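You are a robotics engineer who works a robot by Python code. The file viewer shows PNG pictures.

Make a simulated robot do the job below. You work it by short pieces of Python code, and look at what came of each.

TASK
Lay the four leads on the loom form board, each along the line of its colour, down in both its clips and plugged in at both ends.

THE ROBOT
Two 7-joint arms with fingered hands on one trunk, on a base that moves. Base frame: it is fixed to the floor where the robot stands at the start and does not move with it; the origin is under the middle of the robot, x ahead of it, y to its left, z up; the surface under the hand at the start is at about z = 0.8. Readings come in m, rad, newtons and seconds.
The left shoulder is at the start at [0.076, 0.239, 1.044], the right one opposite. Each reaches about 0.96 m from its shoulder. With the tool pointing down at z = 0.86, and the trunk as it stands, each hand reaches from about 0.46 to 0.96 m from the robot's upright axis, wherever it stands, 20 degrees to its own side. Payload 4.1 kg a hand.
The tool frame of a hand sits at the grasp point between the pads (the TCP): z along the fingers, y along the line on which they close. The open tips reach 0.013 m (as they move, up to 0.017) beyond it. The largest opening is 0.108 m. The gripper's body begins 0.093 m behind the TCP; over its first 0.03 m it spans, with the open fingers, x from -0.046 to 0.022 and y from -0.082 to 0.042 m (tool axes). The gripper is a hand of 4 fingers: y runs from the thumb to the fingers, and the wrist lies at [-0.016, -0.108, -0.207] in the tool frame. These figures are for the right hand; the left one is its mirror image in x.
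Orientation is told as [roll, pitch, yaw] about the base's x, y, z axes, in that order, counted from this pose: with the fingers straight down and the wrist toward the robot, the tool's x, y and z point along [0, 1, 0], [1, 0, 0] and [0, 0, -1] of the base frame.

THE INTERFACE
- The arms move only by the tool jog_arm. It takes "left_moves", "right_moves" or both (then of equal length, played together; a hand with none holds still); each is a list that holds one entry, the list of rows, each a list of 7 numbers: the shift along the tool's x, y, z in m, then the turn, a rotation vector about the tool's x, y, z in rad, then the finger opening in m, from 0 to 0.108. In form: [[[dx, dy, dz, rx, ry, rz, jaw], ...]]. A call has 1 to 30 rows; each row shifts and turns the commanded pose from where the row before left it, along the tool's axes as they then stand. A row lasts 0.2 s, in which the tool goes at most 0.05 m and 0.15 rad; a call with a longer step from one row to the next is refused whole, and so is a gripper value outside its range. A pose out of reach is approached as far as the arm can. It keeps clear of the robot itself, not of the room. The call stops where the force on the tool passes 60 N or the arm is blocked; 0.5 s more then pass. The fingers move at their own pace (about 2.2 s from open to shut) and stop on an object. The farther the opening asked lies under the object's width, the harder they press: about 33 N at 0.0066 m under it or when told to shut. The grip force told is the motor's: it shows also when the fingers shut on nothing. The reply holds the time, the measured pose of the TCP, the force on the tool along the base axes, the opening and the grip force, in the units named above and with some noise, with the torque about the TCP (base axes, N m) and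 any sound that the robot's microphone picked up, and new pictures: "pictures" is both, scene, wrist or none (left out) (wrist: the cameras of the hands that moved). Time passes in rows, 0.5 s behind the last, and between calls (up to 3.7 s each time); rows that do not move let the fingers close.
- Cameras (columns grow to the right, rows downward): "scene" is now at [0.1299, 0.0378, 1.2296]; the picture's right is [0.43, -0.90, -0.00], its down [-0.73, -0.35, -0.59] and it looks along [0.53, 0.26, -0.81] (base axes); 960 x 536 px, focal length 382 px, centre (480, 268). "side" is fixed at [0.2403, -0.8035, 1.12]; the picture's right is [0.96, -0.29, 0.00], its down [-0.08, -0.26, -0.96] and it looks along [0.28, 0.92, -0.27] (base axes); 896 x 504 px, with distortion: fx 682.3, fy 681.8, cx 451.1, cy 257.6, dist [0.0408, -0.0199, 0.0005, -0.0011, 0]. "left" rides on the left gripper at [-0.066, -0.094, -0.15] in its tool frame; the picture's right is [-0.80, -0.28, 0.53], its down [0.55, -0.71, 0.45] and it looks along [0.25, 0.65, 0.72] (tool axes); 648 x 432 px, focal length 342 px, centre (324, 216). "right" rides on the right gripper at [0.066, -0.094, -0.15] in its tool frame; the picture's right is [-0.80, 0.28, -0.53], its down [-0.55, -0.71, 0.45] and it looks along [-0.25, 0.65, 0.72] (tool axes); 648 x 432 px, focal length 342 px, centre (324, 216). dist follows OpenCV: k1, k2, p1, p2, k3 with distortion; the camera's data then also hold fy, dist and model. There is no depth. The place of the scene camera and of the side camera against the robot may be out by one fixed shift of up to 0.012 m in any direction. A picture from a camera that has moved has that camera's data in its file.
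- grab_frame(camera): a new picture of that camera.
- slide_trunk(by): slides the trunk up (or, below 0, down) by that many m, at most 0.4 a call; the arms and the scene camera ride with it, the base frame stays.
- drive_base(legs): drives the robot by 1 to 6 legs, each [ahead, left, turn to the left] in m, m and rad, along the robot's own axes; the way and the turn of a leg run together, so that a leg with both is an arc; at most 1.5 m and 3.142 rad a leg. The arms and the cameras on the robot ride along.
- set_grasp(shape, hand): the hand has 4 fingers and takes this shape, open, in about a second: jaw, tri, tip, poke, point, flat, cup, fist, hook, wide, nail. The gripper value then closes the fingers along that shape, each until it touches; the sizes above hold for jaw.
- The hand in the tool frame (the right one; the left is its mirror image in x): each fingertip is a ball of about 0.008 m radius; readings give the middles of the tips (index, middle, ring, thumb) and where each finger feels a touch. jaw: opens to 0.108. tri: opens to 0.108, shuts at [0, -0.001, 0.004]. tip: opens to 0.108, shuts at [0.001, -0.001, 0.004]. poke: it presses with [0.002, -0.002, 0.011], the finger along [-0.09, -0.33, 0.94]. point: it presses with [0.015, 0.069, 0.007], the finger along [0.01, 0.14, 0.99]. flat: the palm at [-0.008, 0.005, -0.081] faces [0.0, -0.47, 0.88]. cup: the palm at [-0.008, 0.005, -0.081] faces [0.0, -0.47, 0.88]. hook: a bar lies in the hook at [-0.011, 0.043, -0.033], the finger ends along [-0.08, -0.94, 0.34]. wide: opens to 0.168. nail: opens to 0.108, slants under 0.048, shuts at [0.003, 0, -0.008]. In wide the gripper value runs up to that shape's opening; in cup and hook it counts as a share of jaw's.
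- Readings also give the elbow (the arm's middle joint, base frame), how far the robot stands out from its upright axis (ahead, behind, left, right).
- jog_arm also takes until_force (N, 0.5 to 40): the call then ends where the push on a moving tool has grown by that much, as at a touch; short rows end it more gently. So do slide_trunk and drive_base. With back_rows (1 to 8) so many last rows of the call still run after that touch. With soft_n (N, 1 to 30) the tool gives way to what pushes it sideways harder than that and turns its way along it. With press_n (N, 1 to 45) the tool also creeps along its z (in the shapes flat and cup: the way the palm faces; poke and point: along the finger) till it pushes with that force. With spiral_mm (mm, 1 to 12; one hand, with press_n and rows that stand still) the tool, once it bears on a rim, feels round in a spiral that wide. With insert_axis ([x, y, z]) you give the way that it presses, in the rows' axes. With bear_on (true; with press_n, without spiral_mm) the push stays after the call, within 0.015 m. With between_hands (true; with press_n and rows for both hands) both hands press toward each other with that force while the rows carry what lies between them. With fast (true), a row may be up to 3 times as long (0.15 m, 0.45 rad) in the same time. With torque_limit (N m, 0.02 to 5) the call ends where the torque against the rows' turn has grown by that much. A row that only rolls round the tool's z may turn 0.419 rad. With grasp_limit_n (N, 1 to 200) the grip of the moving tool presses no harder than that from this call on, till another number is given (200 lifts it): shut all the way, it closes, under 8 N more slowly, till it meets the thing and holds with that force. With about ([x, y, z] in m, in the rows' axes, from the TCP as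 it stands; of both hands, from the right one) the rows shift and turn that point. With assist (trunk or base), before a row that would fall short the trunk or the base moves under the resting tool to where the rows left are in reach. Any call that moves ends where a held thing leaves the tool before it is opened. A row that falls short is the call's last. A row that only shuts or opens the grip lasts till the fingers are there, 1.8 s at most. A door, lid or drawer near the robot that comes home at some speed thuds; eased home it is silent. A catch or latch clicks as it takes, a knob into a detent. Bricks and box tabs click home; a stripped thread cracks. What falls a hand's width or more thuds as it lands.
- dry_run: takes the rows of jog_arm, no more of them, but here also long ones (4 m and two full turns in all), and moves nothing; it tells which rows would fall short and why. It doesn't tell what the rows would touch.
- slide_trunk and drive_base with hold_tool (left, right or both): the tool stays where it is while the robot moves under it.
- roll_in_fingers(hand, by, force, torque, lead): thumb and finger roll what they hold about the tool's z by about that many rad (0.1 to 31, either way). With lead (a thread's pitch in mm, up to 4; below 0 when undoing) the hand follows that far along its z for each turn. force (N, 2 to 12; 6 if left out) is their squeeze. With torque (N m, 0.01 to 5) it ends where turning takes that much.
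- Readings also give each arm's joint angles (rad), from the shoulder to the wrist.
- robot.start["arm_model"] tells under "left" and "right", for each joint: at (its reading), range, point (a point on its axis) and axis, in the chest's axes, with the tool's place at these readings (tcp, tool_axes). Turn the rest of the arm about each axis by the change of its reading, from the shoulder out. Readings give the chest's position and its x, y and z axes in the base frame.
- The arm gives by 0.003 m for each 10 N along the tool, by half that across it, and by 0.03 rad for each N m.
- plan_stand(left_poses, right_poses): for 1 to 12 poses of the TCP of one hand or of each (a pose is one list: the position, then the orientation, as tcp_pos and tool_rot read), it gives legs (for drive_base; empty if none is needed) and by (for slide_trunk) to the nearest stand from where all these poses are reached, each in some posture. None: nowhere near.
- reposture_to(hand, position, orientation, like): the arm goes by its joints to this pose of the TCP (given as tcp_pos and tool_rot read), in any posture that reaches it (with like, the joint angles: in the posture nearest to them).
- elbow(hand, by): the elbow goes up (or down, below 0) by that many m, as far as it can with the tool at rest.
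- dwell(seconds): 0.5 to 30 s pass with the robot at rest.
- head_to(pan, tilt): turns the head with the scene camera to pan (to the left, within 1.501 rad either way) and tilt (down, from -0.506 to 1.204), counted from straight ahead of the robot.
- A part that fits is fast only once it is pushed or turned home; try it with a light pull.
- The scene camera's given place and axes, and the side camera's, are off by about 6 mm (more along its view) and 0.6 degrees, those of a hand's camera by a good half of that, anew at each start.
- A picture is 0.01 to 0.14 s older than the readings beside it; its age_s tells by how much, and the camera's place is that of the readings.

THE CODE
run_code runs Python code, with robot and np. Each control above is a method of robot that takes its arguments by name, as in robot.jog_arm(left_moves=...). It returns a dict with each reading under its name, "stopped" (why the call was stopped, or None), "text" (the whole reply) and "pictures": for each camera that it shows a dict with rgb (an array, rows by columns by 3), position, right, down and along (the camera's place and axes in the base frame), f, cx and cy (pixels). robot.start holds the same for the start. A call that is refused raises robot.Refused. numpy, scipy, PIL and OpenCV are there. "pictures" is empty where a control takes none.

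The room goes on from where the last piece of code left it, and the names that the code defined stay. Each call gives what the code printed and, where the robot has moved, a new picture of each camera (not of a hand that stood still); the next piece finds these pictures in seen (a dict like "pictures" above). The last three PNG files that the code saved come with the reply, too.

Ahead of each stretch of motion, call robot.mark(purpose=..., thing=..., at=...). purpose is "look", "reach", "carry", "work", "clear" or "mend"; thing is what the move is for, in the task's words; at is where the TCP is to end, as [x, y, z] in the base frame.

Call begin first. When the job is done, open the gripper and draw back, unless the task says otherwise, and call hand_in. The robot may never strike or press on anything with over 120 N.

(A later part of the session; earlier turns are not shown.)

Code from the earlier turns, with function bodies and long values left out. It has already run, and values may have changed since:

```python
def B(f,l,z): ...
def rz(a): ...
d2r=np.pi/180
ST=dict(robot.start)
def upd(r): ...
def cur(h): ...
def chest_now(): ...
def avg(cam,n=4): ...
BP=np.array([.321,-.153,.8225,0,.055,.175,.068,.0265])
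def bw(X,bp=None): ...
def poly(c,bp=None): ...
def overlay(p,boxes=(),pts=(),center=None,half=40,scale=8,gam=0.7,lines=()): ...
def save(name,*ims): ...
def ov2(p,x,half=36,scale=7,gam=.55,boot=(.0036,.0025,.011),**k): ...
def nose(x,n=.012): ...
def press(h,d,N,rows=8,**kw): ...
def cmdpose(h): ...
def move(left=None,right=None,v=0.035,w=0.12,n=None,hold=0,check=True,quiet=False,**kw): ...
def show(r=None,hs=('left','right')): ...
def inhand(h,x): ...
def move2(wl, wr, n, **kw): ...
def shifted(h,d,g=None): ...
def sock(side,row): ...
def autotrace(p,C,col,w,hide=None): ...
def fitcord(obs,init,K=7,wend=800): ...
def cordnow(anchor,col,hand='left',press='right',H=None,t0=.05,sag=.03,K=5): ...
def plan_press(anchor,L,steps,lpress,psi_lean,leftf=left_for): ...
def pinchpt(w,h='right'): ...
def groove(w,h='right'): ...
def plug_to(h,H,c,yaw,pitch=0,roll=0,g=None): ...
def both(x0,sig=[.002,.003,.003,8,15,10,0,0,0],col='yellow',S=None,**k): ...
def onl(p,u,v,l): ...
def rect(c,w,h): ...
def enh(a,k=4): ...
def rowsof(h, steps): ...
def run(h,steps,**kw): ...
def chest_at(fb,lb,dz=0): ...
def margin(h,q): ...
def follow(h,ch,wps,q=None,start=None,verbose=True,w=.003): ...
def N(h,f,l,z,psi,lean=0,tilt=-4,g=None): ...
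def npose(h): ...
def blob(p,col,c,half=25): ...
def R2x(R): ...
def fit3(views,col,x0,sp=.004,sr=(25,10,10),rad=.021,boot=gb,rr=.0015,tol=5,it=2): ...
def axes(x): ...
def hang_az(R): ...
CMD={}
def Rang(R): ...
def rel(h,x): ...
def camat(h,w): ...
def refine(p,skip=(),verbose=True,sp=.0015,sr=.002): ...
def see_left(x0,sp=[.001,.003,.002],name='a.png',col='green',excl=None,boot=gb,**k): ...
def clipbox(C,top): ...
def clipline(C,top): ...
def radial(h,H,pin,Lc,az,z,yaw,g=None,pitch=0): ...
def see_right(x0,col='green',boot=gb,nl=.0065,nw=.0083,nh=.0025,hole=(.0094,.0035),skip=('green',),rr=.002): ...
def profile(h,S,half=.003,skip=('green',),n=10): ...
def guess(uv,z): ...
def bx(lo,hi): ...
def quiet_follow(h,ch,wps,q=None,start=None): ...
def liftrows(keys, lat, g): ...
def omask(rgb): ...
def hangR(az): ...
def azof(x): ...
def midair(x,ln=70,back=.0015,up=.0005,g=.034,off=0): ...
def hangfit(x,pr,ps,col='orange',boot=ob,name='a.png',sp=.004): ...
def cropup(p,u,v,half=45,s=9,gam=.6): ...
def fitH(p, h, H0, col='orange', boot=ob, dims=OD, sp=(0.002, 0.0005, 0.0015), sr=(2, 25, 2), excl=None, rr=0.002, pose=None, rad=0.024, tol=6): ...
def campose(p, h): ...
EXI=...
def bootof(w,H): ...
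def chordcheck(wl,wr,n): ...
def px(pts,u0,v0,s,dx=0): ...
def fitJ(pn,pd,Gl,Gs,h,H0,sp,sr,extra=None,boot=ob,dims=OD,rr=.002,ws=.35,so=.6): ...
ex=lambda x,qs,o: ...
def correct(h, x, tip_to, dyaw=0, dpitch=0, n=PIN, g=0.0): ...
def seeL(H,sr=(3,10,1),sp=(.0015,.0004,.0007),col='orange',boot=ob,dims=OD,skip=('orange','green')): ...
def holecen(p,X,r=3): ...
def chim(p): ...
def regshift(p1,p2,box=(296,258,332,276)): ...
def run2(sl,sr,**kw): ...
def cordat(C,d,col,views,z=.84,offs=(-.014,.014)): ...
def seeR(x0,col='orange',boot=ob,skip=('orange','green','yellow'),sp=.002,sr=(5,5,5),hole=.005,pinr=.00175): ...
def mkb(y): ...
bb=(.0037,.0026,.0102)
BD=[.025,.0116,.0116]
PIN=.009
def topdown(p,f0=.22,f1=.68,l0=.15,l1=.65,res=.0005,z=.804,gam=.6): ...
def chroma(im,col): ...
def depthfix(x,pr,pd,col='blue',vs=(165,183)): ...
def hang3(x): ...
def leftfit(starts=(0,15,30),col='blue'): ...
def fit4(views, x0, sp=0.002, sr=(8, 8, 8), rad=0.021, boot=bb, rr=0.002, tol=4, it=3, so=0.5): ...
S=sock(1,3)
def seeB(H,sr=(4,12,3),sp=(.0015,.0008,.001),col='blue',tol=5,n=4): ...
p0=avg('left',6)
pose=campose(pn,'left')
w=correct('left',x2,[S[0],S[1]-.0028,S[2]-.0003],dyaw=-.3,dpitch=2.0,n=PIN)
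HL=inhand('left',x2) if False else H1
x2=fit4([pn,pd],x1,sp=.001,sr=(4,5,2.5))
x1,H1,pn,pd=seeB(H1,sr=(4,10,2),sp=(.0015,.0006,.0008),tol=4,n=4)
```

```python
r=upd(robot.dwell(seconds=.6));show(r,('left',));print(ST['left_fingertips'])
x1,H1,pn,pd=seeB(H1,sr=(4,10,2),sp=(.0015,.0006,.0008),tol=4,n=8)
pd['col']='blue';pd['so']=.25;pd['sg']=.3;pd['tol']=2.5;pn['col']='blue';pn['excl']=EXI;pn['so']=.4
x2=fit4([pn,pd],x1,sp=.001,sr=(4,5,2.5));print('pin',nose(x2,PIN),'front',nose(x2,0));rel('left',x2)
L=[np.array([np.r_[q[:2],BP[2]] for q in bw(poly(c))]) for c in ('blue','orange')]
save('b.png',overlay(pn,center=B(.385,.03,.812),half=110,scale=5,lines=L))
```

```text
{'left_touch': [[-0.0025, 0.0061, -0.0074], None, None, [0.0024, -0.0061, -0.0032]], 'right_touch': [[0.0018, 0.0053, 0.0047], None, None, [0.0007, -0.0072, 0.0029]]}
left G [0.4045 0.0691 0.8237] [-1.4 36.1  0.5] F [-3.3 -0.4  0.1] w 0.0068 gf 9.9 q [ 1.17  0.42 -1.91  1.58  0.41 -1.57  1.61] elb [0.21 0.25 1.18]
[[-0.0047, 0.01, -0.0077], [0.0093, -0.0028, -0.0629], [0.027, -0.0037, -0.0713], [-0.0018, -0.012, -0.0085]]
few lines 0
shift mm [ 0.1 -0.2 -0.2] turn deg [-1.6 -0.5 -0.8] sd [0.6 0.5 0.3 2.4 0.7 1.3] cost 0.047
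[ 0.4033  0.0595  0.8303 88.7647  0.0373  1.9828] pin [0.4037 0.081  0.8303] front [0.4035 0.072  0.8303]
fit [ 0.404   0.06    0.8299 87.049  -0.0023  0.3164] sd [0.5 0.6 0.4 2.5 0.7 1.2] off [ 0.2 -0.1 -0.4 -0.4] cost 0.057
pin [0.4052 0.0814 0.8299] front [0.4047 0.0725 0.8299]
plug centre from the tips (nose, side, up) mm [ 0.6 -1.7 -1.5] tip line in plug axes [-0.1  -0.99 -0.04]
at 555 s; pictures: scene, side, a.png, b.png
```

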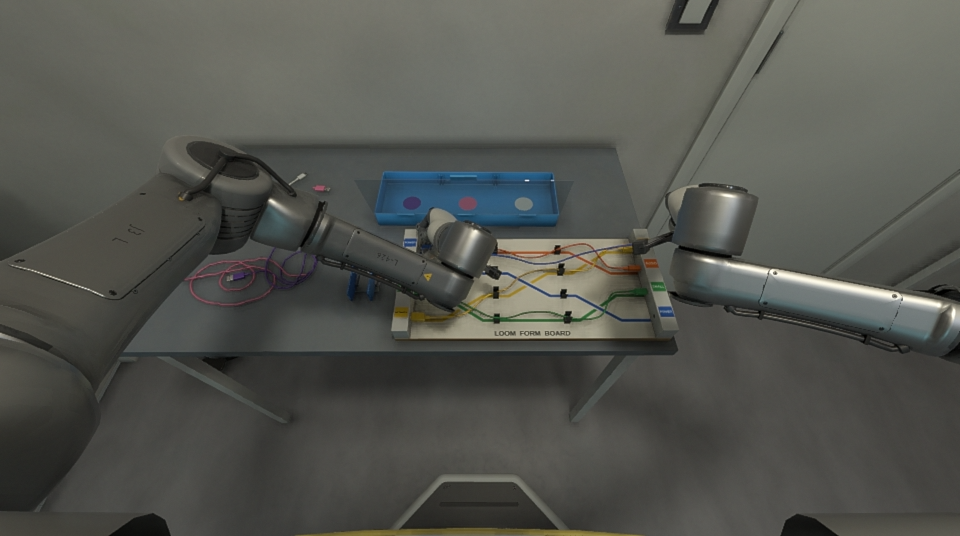

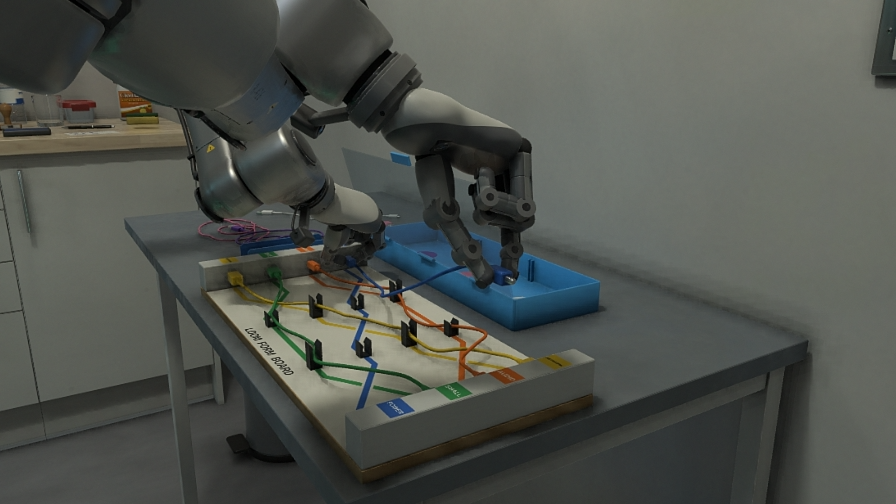

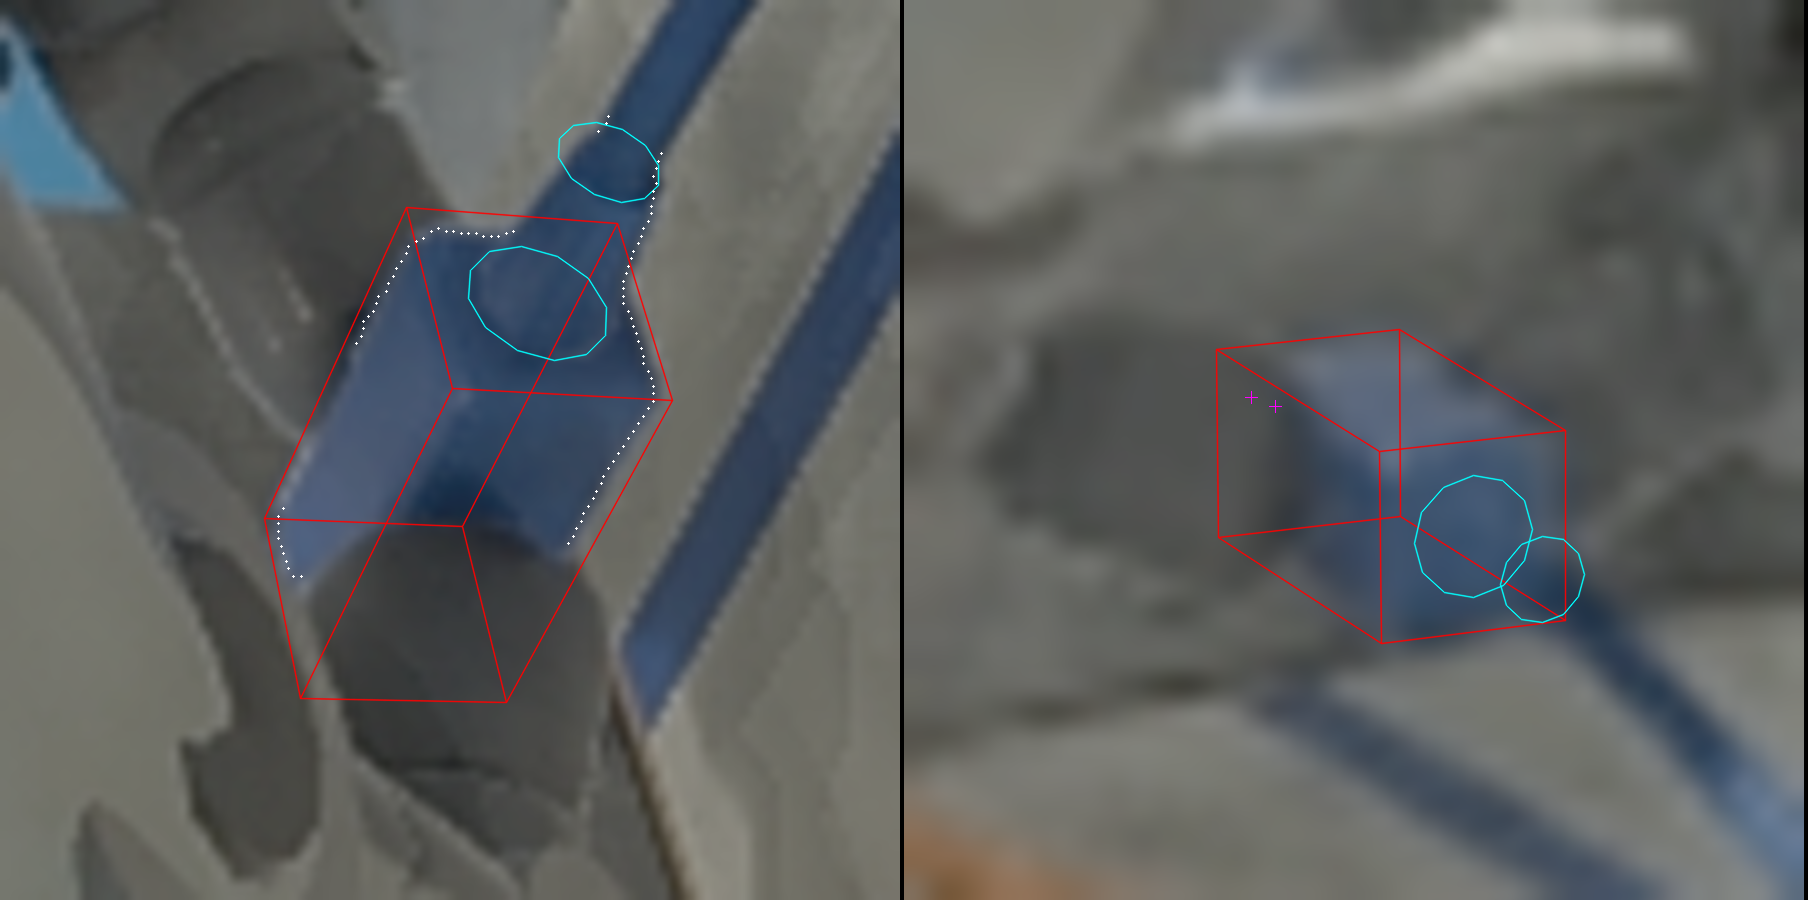

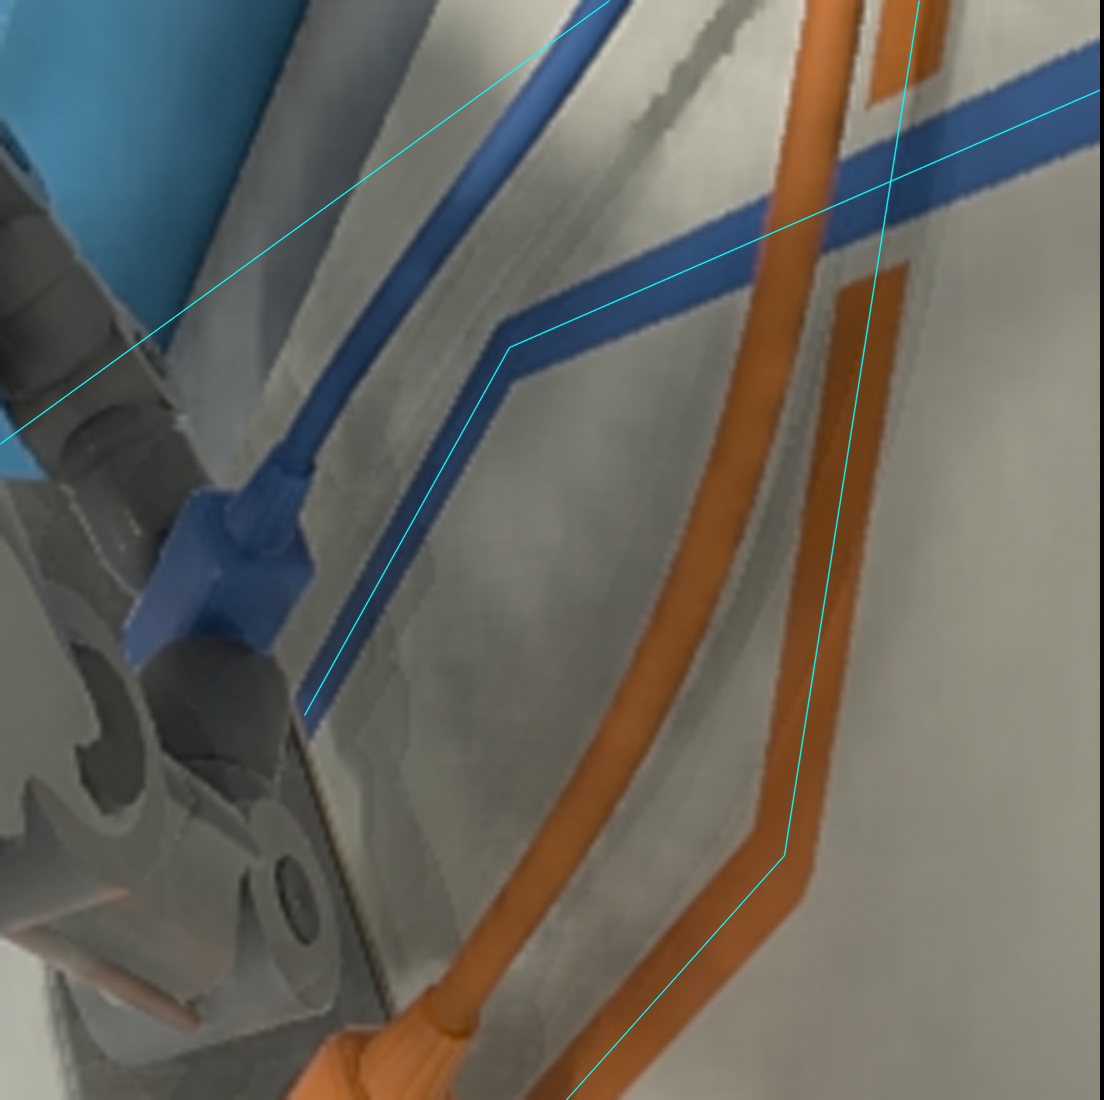

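```python
CMD['left']=None
r=run('left',[((-.0005,.0008,0),0.)]*2+[((0,.0012,0),0.)]*6,until_force=4.5)
print(ST['left_fingertips'])
x1,H1,pn,pd=seeB(H1,sr=(4,10,2),sp=(.0015,.0006,.0008),tol=4,n=4)
```

```text
STOPPED stopped in row 5 (left hand): the force on the tool changed by as much as was asked; the comman
{'left_touch': [[-0.0022, 0.0065, -0.0067], None, None, [0.0026, -0.0064, -0.0032]], 'right_touch': [[0.0015, 0.0056, 0.0038], None, None, [0.0004, -0.0067, 0.0024]]}
left G [0.4038 0.0703 0.824 ] [-1.4 36.1  0.5] F [-2.8  1.1  0.3] w 0.0067 gf 9.7 q [ 1.16  0.43 -1.91  1.58  0.41 -1.57  1.6 ] elb [0.21 0.25 1.18]
[[-0.0028, 0.0105, -0.0088], [0.0093, -0.0028, -0.0629], [0.027, -0.0037, -0.0713], [-0.0018, -0.012, -0.0085]]
few lines 0
shift mm [ 0.  -0.5  0.1] turn deg [-0.6  0.6 -0.5] sd [0.6 0.5 0.3 2.4 0.6 1.2] cost 0.071
[ 0.4043  0.0599  0.8296 88.0862 -0.61    1.4081] pin [0.405  0.0814 0.8294] front [0.4047 0.0724 0.8295]
at 557 s; pictures: scene, side, a.png
```

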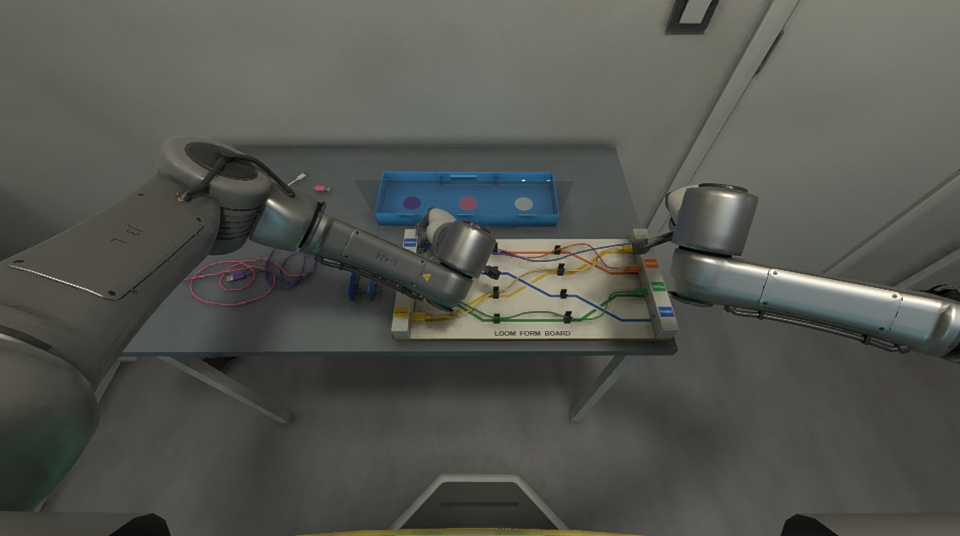

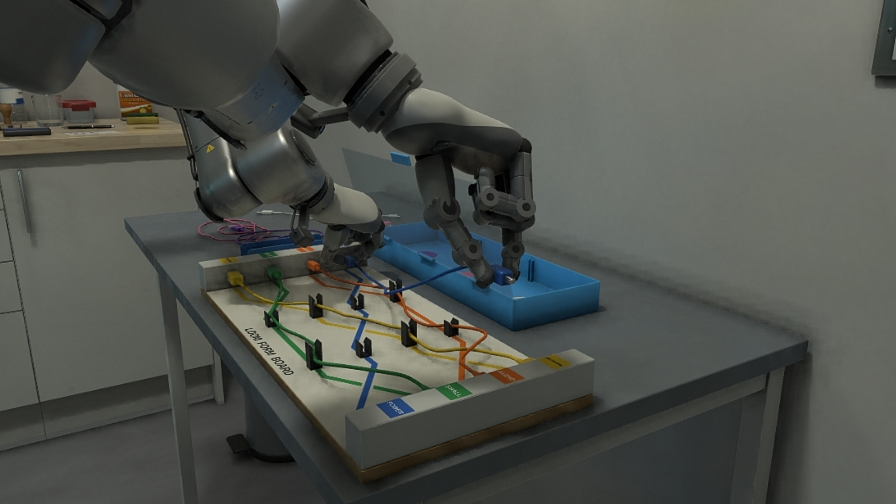

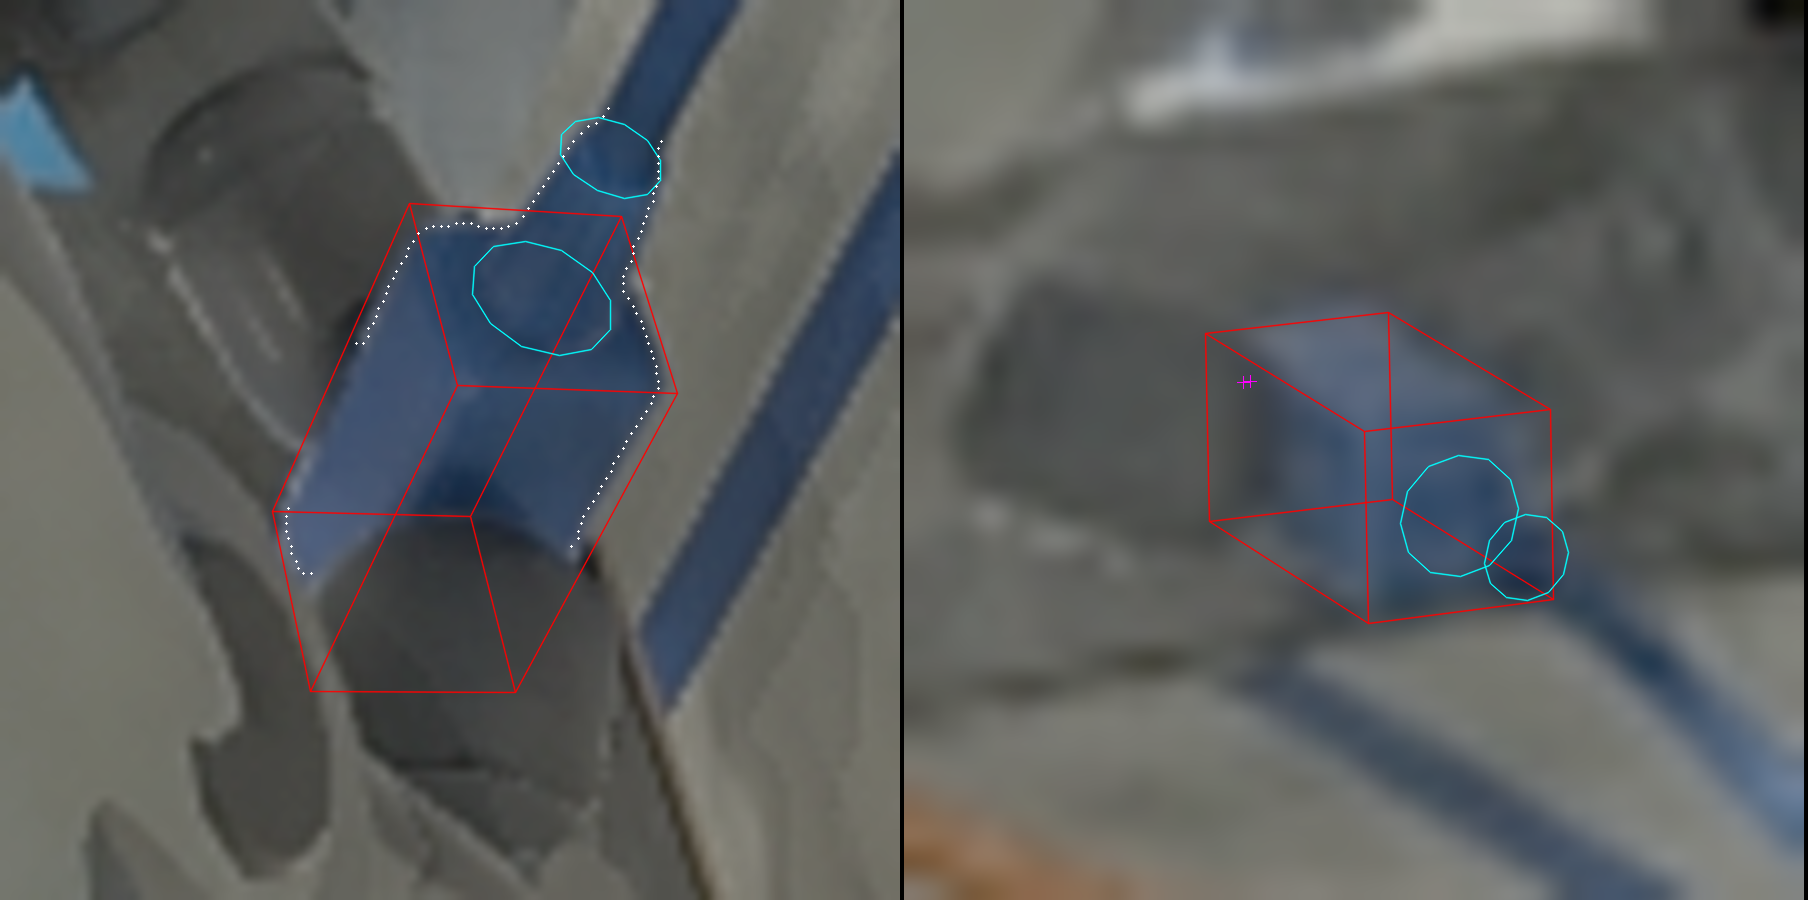

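```python
CMD['left']=None
P,R=cmdpose('left');c=B(*x1[:3]);Q=rz(4.5*d2r)
w=(c+B(-.0002,.001,.0002)+Q@(P-c),Q@R,0.)
follow('left',chest_now(),[w])
r=move(left=[w],n=2,hold=2);print(ST['left_fingertips'])
x1,H1,pn,pd=seeB(H1,sr=(4,10,3),sp=(.0015,.0006,.0008),tol=4,n=4)
```

```text
[0.403 0.069 0.827] err 0.0000 marg 0.41 q [ 1.15  0.4  -1.88  1.54  0.45 -1.6   1.62] elb [0.21 0.24 1.17] {'lid': 0.024, 'Lblk': 0.0}
{'left_touch': [[-0.0032, 0.007, -0.0079], None, None, [-0.001, -0.0047, -0.007]], 'right_touch': [[0.001, 0.0054, 0.004], None, None, [-0.0002, -0.0075, 0.004]]}
left G [0.4034 0.0706 0.826 ] [ 3.3 36.3  1. ] F [-0.1 -0.9 -0.4] w 0.0058 gf 4.6 q [ 1.15  0.4  -1.88  1.55  0.45 -1.62  1.62] elb [0.21 0.24 1.17]
[[-0.0031, 0.0112, -0.0074], [0.009, -0.0024, -0.0603], [0.027, -0.0047, -0.068], [-0.0022, -0.0109, -0.009]]
few lines 0
shift mm [ 0.3 -0.3 -0. ] turn deg [1.6 1.8 1.3] sd [0.6 0.5 0.3 2.3 0.7 1.6] cost 0.06
[ 0.4041  0.0605  0.8305 93.9679 -2.2916  2.6994] pin [0.4026 0.0819 0.8296] front [0.4032 0.073  0.83  ]
at 558 s; pictures: scene, left, side, a.png
```

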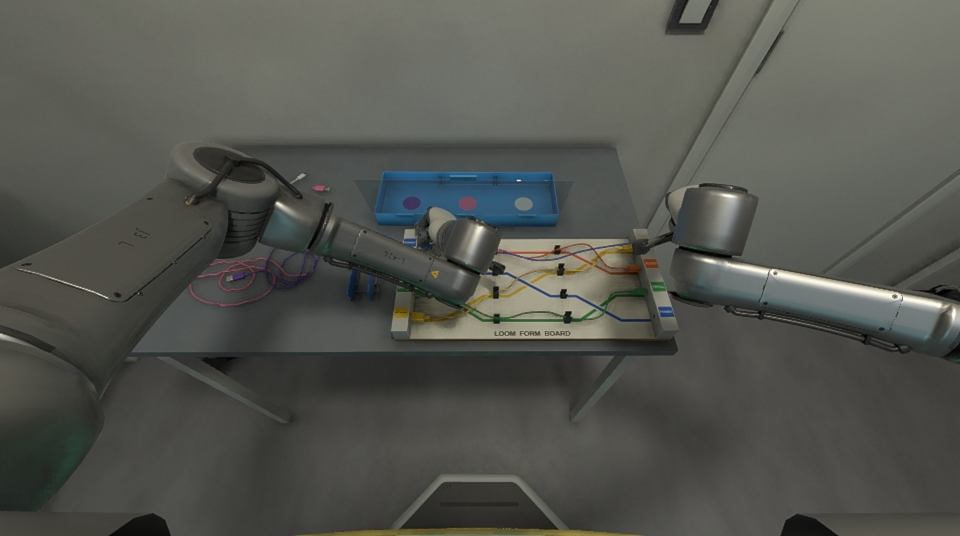

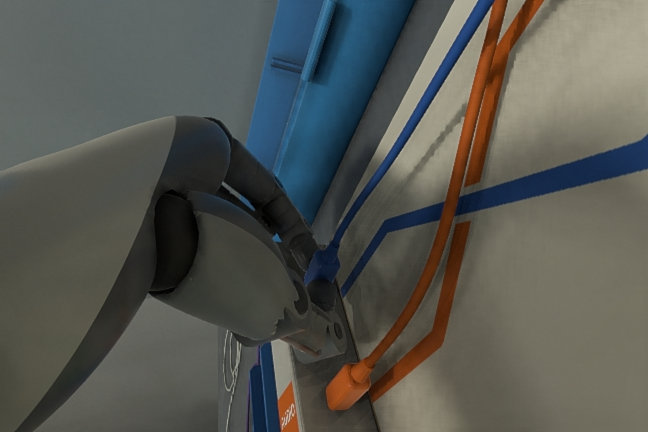

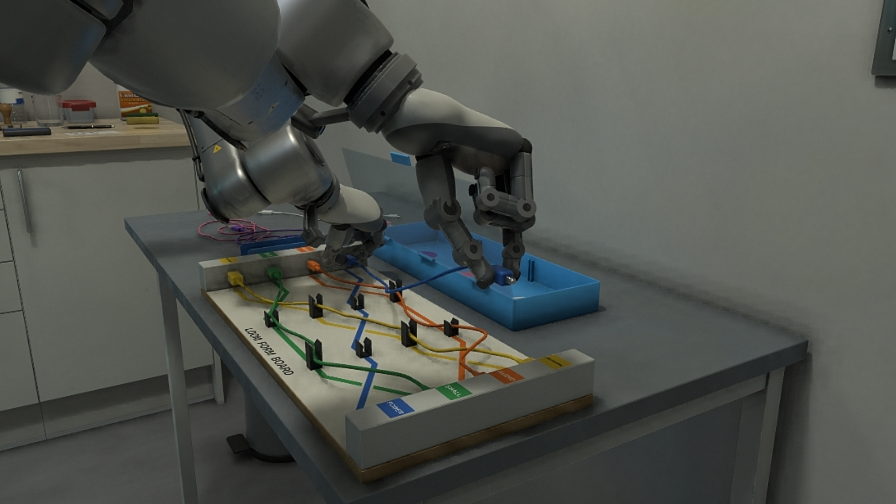

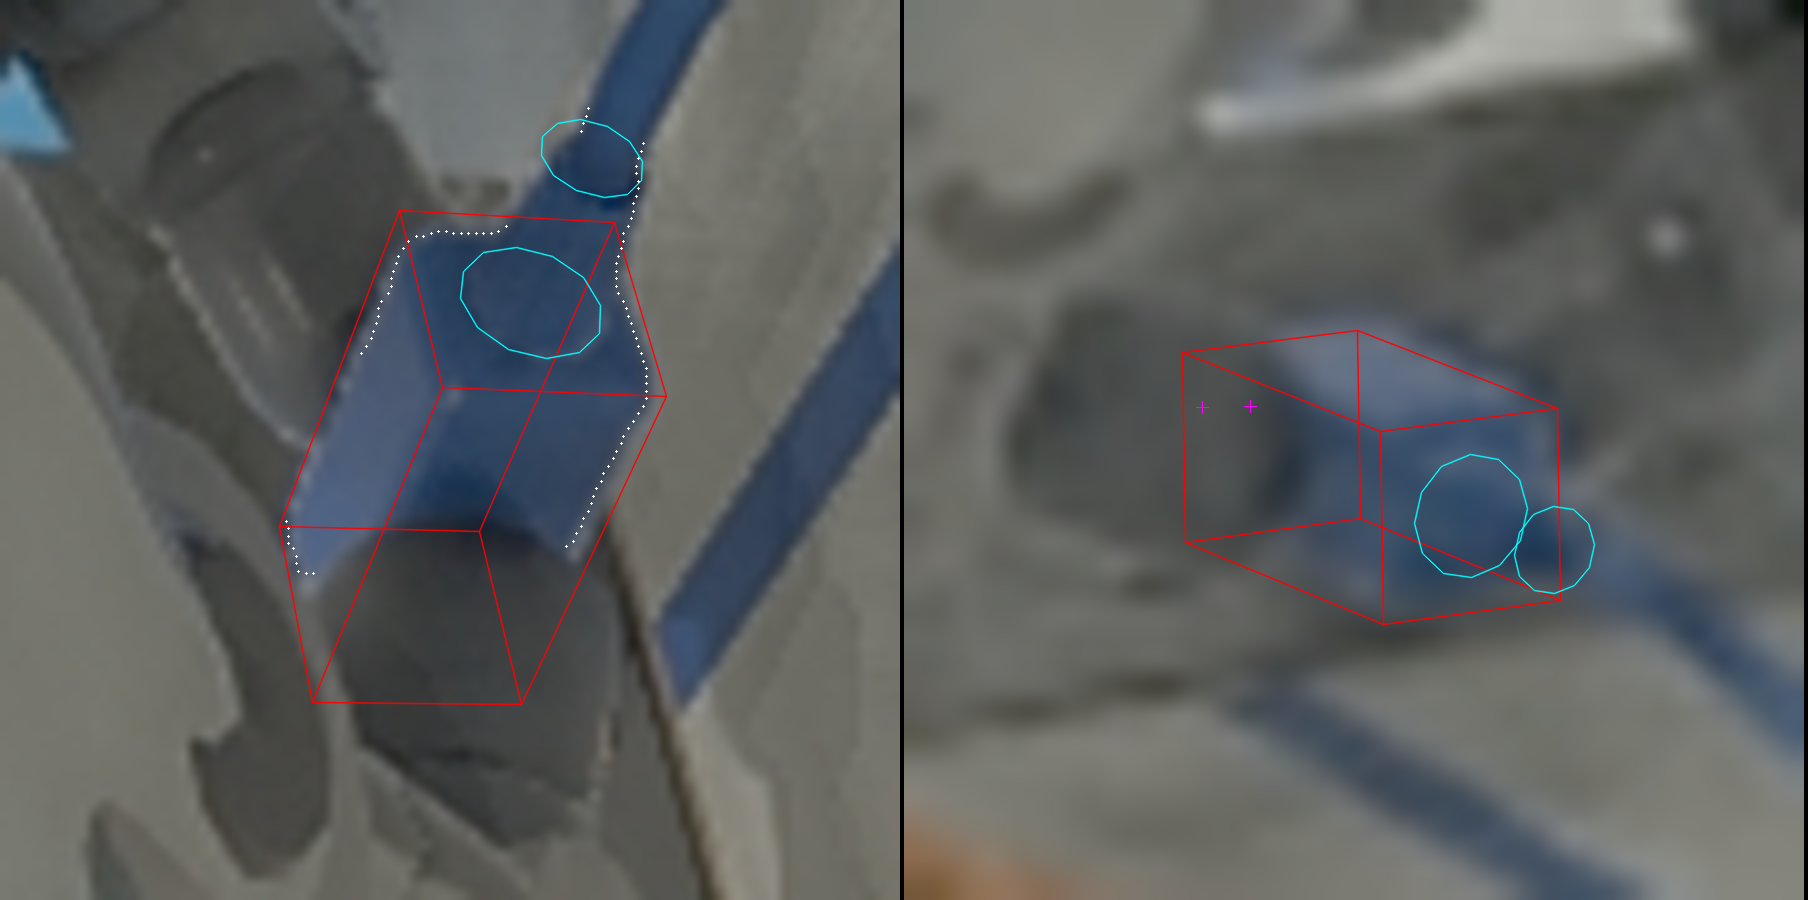

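```python
r=run('left',[((0,.0008,-.0005),0.)]*2+[((0,.0012,0),0.)]*6,until_force=4.5)
print(ST['left_fingertips'])
x1,H1,pn,pd=seeB(H1,sr=(4,10,3),sp=(.0015,.0006,.0008),tol=4,n=4)
```

```text
STOPPED stopped in row 6 (left hand): the force on the tool changed by as much as was asked; the comman
{'left_touch': [[-0.0006, 0.0064, -0.0053], None, None, [0.0011, -0.0053, -0.0051]], 'right_touch': [[0.0006, 0.0049, 0.0035], None, None, [0.0001, -0.0077, 0.0034]]}
left G [0.4039 0.0739 0.8227] [ 3.2 36.3  0.8] F [-0.6 -0.7  0.3] w 0.008 gf 10.0 q [ 1.15  0.4  -1.88  1.55  0.44 -1.62  1.62] elb [0.21 0.25 1.17]
[[-0.0031, 0.011, -0.0078], [0.0094, -0.0034, -0.0627], [0.0268, -0.0042, -0.0717], [-0.0022, -0.0109, -0.009]]
few lines 0
shift mm [-0.2 -0.3  0.1] turn deg [-0.5 -2.7 -0.7] sd [0.6 0.5 0.3 2.3 0.8 1.5] cost 0.054
[ 0.4037  0.0637  0.8285 93.2141  0.3442  2.1702] pin [0.4025 0.0852 0.8287] front [0.403  0.0762 0.8286]
at 560 s; pictures: scene, side, a.png
```

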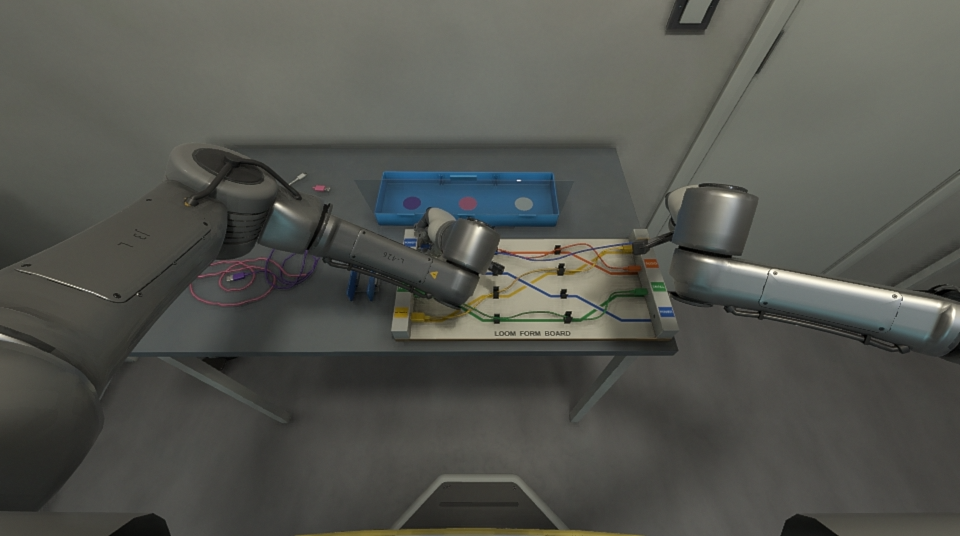

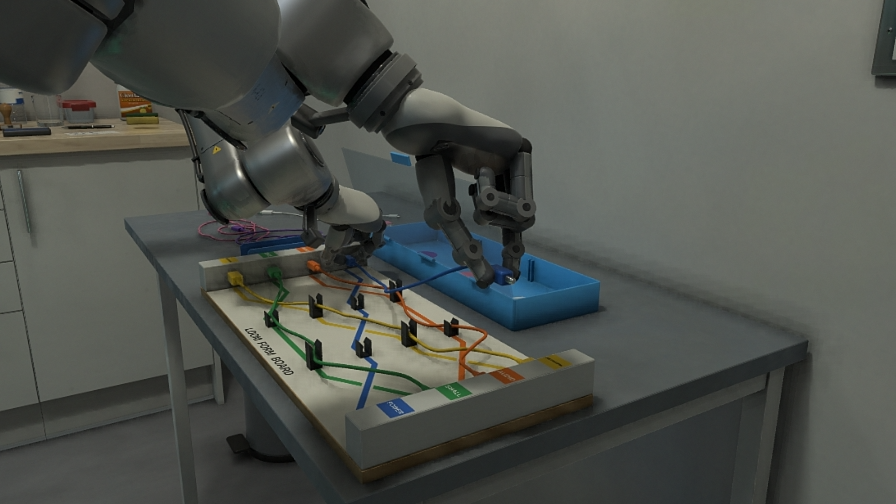

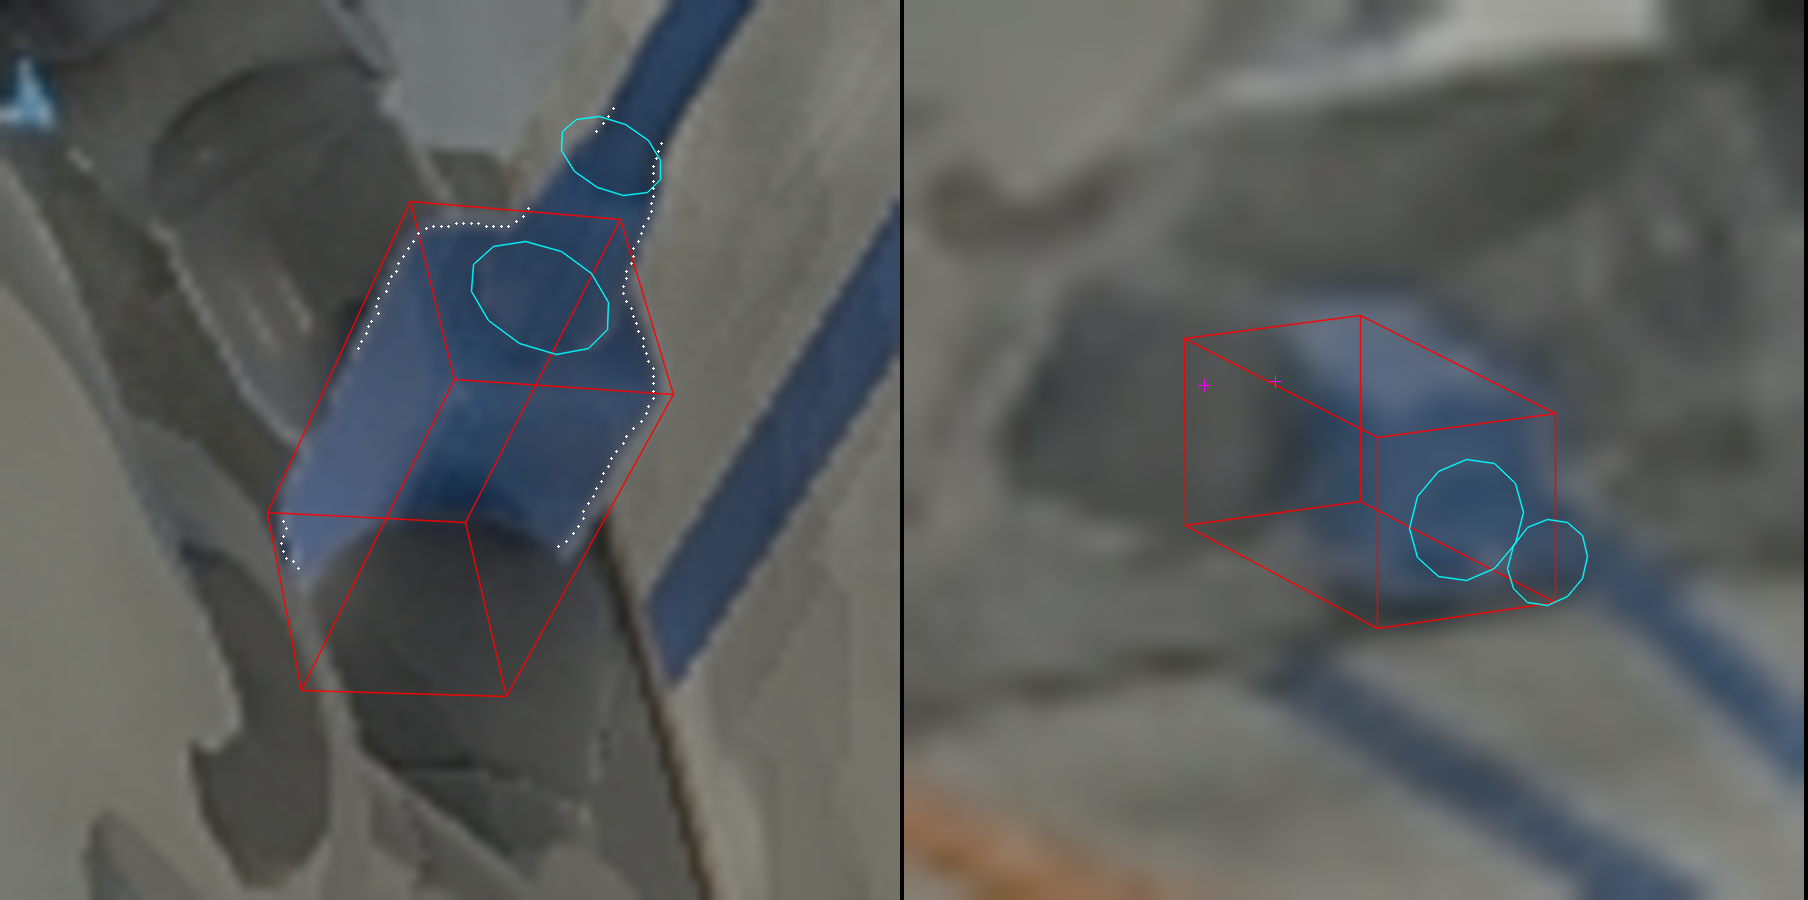

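```python
r=press('left',(0,1,0),13,8,grasp_limit_n=21);CMD['left']=None
x1,H1,pn,pd=seeB(H1,sr=(4,10,3),sp=(.002,.0006,.0008),tol=4,n=4)
```

```text
{'left_touch': [[-0.0034, 0.0065, -0.0043], None, None, [-0.001, -0.0066, -0.0041]], 'right_touch': [[0.0012, 0.0043, 0.0036], None, None, [-0.0004, -0.0071, 0.0034]]}
left G [0.4038 0.0781 0.8246] [ 3.  36.2  0.9] F [ 0.4 -8.   0. ] w 0.0066 gf 21.0 q [ 1.14  0.43 -1.88  1.57  0.43 -1.61  1.62] elb [0.21 0.25 1.17]
[[-0.0025, 0.0102, -0.0084], [0.0094, -0.0034, -0.0627], [0.0268, -0.0042, -0.0717], [-0.0024, -0.0095, -0.0093]]
few lines 0
shift mm [-4.  -0.8  0.7] turn deg [ 0.4 -2.   1.1] sd [0.6 0.5 0.3 2.2 1.4 2. ] cost 0.079
[ 0.4052  0.0652  0.8303 93.9768  2.2409  2.5009] pin [0.4037 0.0866 0.8311] front [0.4043 0.0777 0.8308]
at 562 s; pictures: scene, left, side, a.png
```

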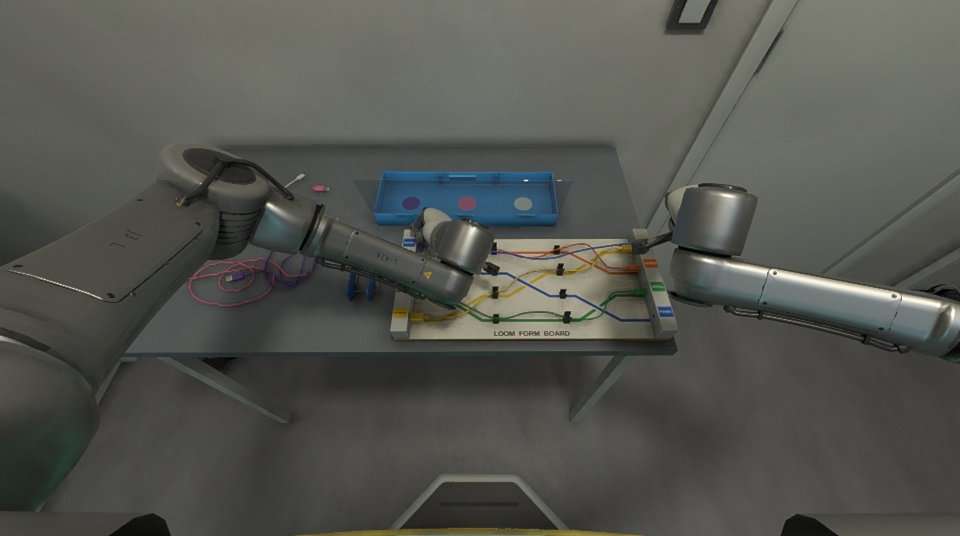

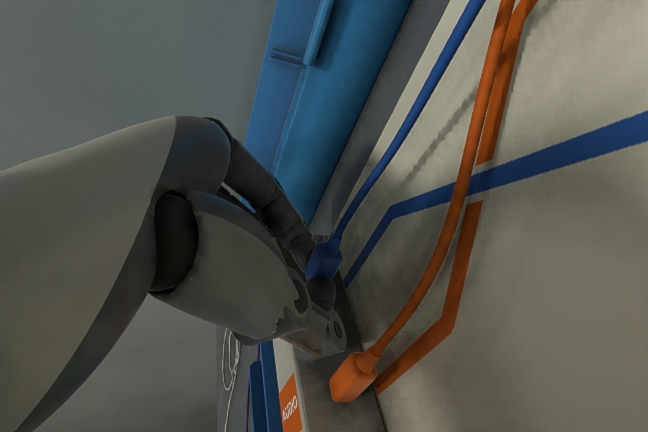

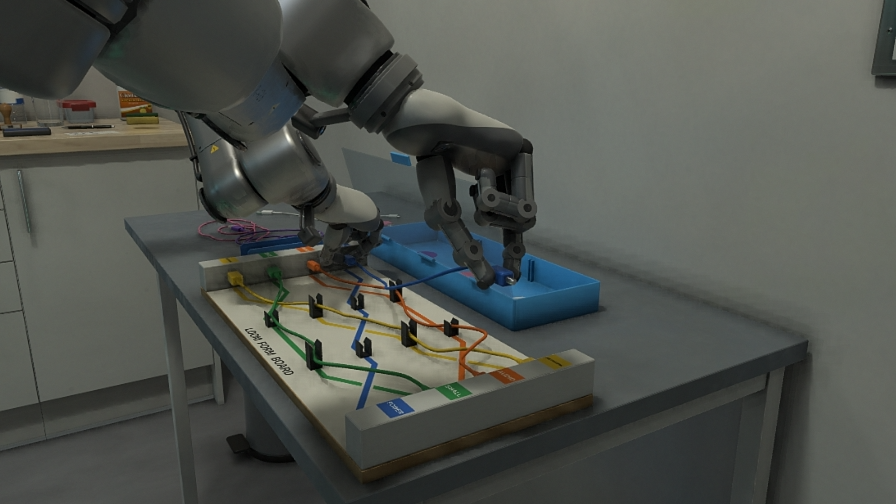

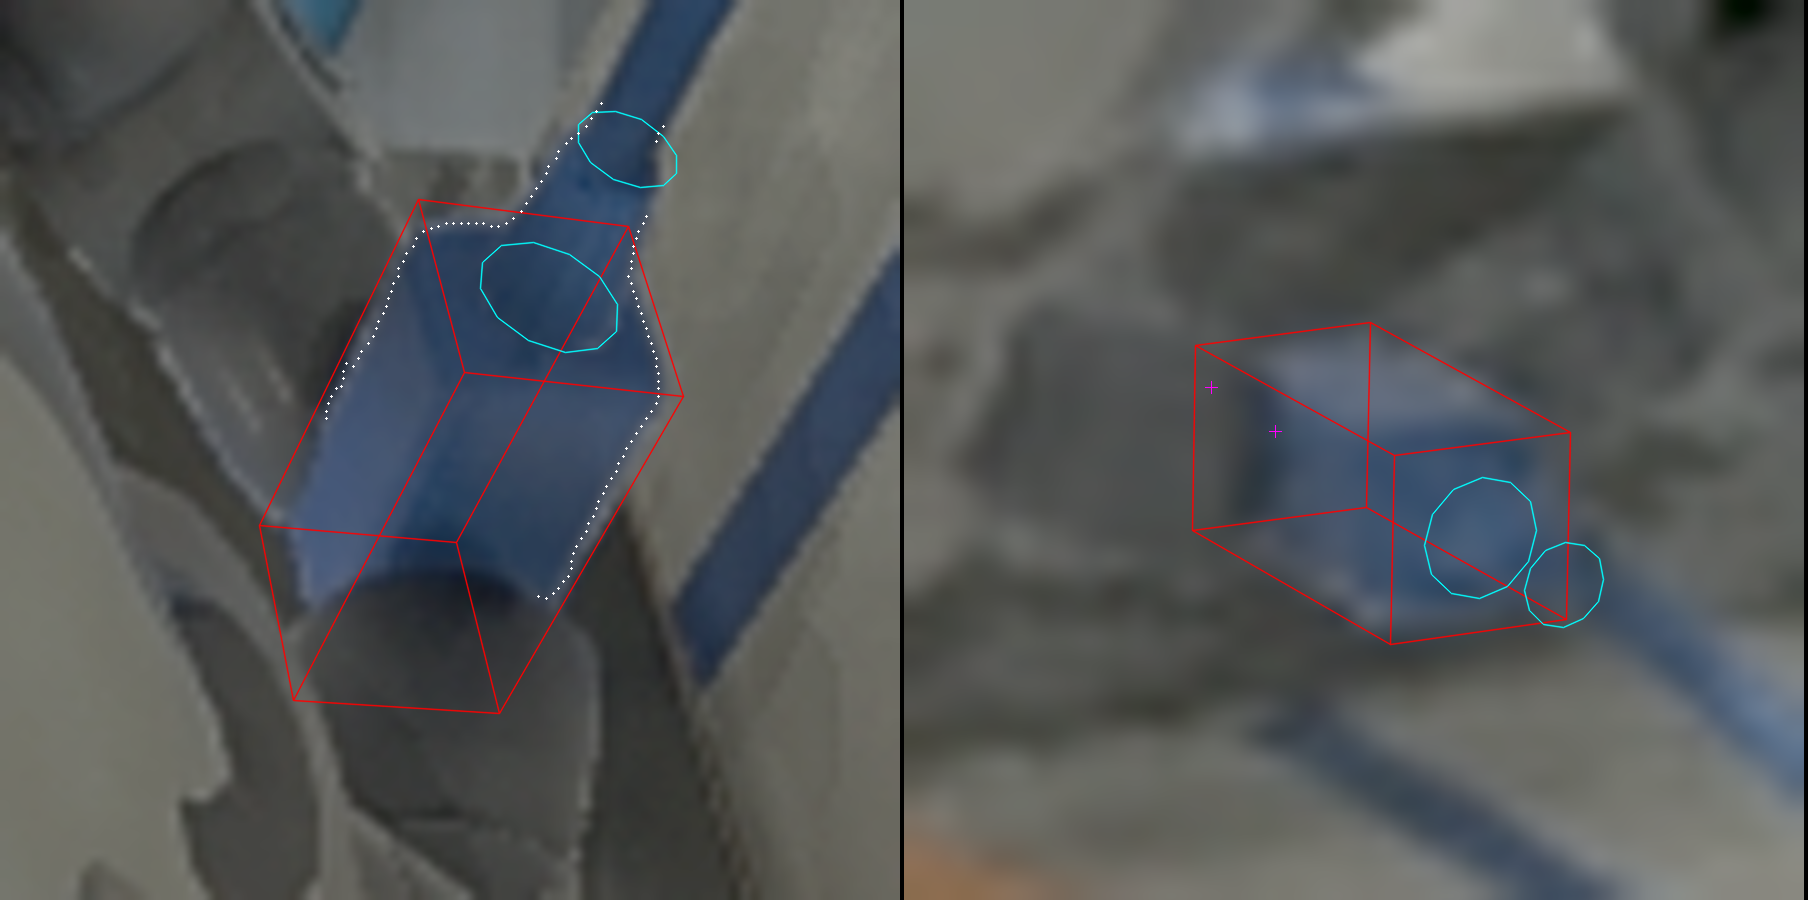

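```python
print(r['text'][:2500])
x1,H1,pn,pd=seeB(H1,sr=(3,6,2),sp=(.002,.0006,.0008),tol=4,n=8);rel('left',x1)
save('b.png',enh(overlay(pn,center=B(*S),half=50,scale=9,gam=.8),2.0))
```

```text
clock: 562.1
left_tcp_pos: [0.3696, 0.1789, 0.8278]
left_tool_rot: [0.633, -0.072, 0.277]
left_wrist_force: [4.9, -12.1, -1.3]
left_mean force: [2.44, -7.63, 0.04]
left_torque: [0.06, 0.01, 0.02]
left_gripper_width: 0.0066
left_grasp_force: 21.0
left_shape: nail
left_fingertips: [[-0.0025, 0.0102, -0.0084], [0.0094, -0.0034, -0.0627], [0.0268, -0.0042, -0.0717], [-0.0024, -0.0095, -0.0093]]
left_touch: [[-0.0034, 0.0065, -0.0043], -, -, [-0.001, -0.0066, -0.0041]]
left_joint angles: [1.145, 0.428, -1.88, 1.569, 0.428, -1.609, 1.625]
left_elbow: [0.1329, 0.2989, 1.1714]
right_tcp_pos: [0.4271, -0.3145, 0.9527]
right_tool_rot: [-0.436, -0.071, 0.196]
right_wrist_force: [0.2, -0.3, 0.8]
right_mean force: [-0.01, 0.31, -0.19]
right_torque: [0.0, -0.01, 0.01]
right_gripper_width: 0.0072
right_grasp_force: 6.2
right_shape: tip
right_fingertips: [[-0.0001, 0.0103, 0.0046], [-0.0093, -0.0024, -0.0631], [-0.0267, -0.0055, -0.0707], [-0.0008, -0.0135, 0.003]]
right_touch: [[0.0012, 0.0043, 0.0036], -, -, [-0.0004, -0.0071, 0.0034]]
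right_joint angles: [0.552, 1.115, -1.077, 2.196, 0.161, -1.552, 1.183]
right_elbow: [0.169, -0.5806, 1.1706]
left joints allow a turn about the tool's z of: [2.618, -1.571]
trunk travel left (down, up): [-0.82, 0.12]
robot x, y, heading: [-0.206, -0.1097, 0.261]
stands out: [0.686, 0.289, 0.378, 0.629]
chest position: [-0.2034, -0.1115, 1.3123]
chest axes: [[0.9652, 0.2613, -0.0043], [-0.2613, 0.9653, 0.0029], [0.0049, -0.0017, 1.0]]
head pan, tilt: [0.002, 0.977]
few lines 0
shift mm [ 0.1 -0.2 -0.1] turn deg [-0.2 -0.1  0. ] sd [0.5 0.5 0.3 2.  1.2 1.6] cost 0.061
[ 0.4053  0.0653  0.8302 93.9979  2.3104  2.3299] pin [0.4038 0.0868 0.8311] front [0.4045 0.0778 0.8307]
plug centre from the tips (nose, side, up) mm [-3.4 -1.6 -3.1] tip line in plug axes [-0.03 -1.    0.07]
at 562 s; pictures: a.png, b.png
```

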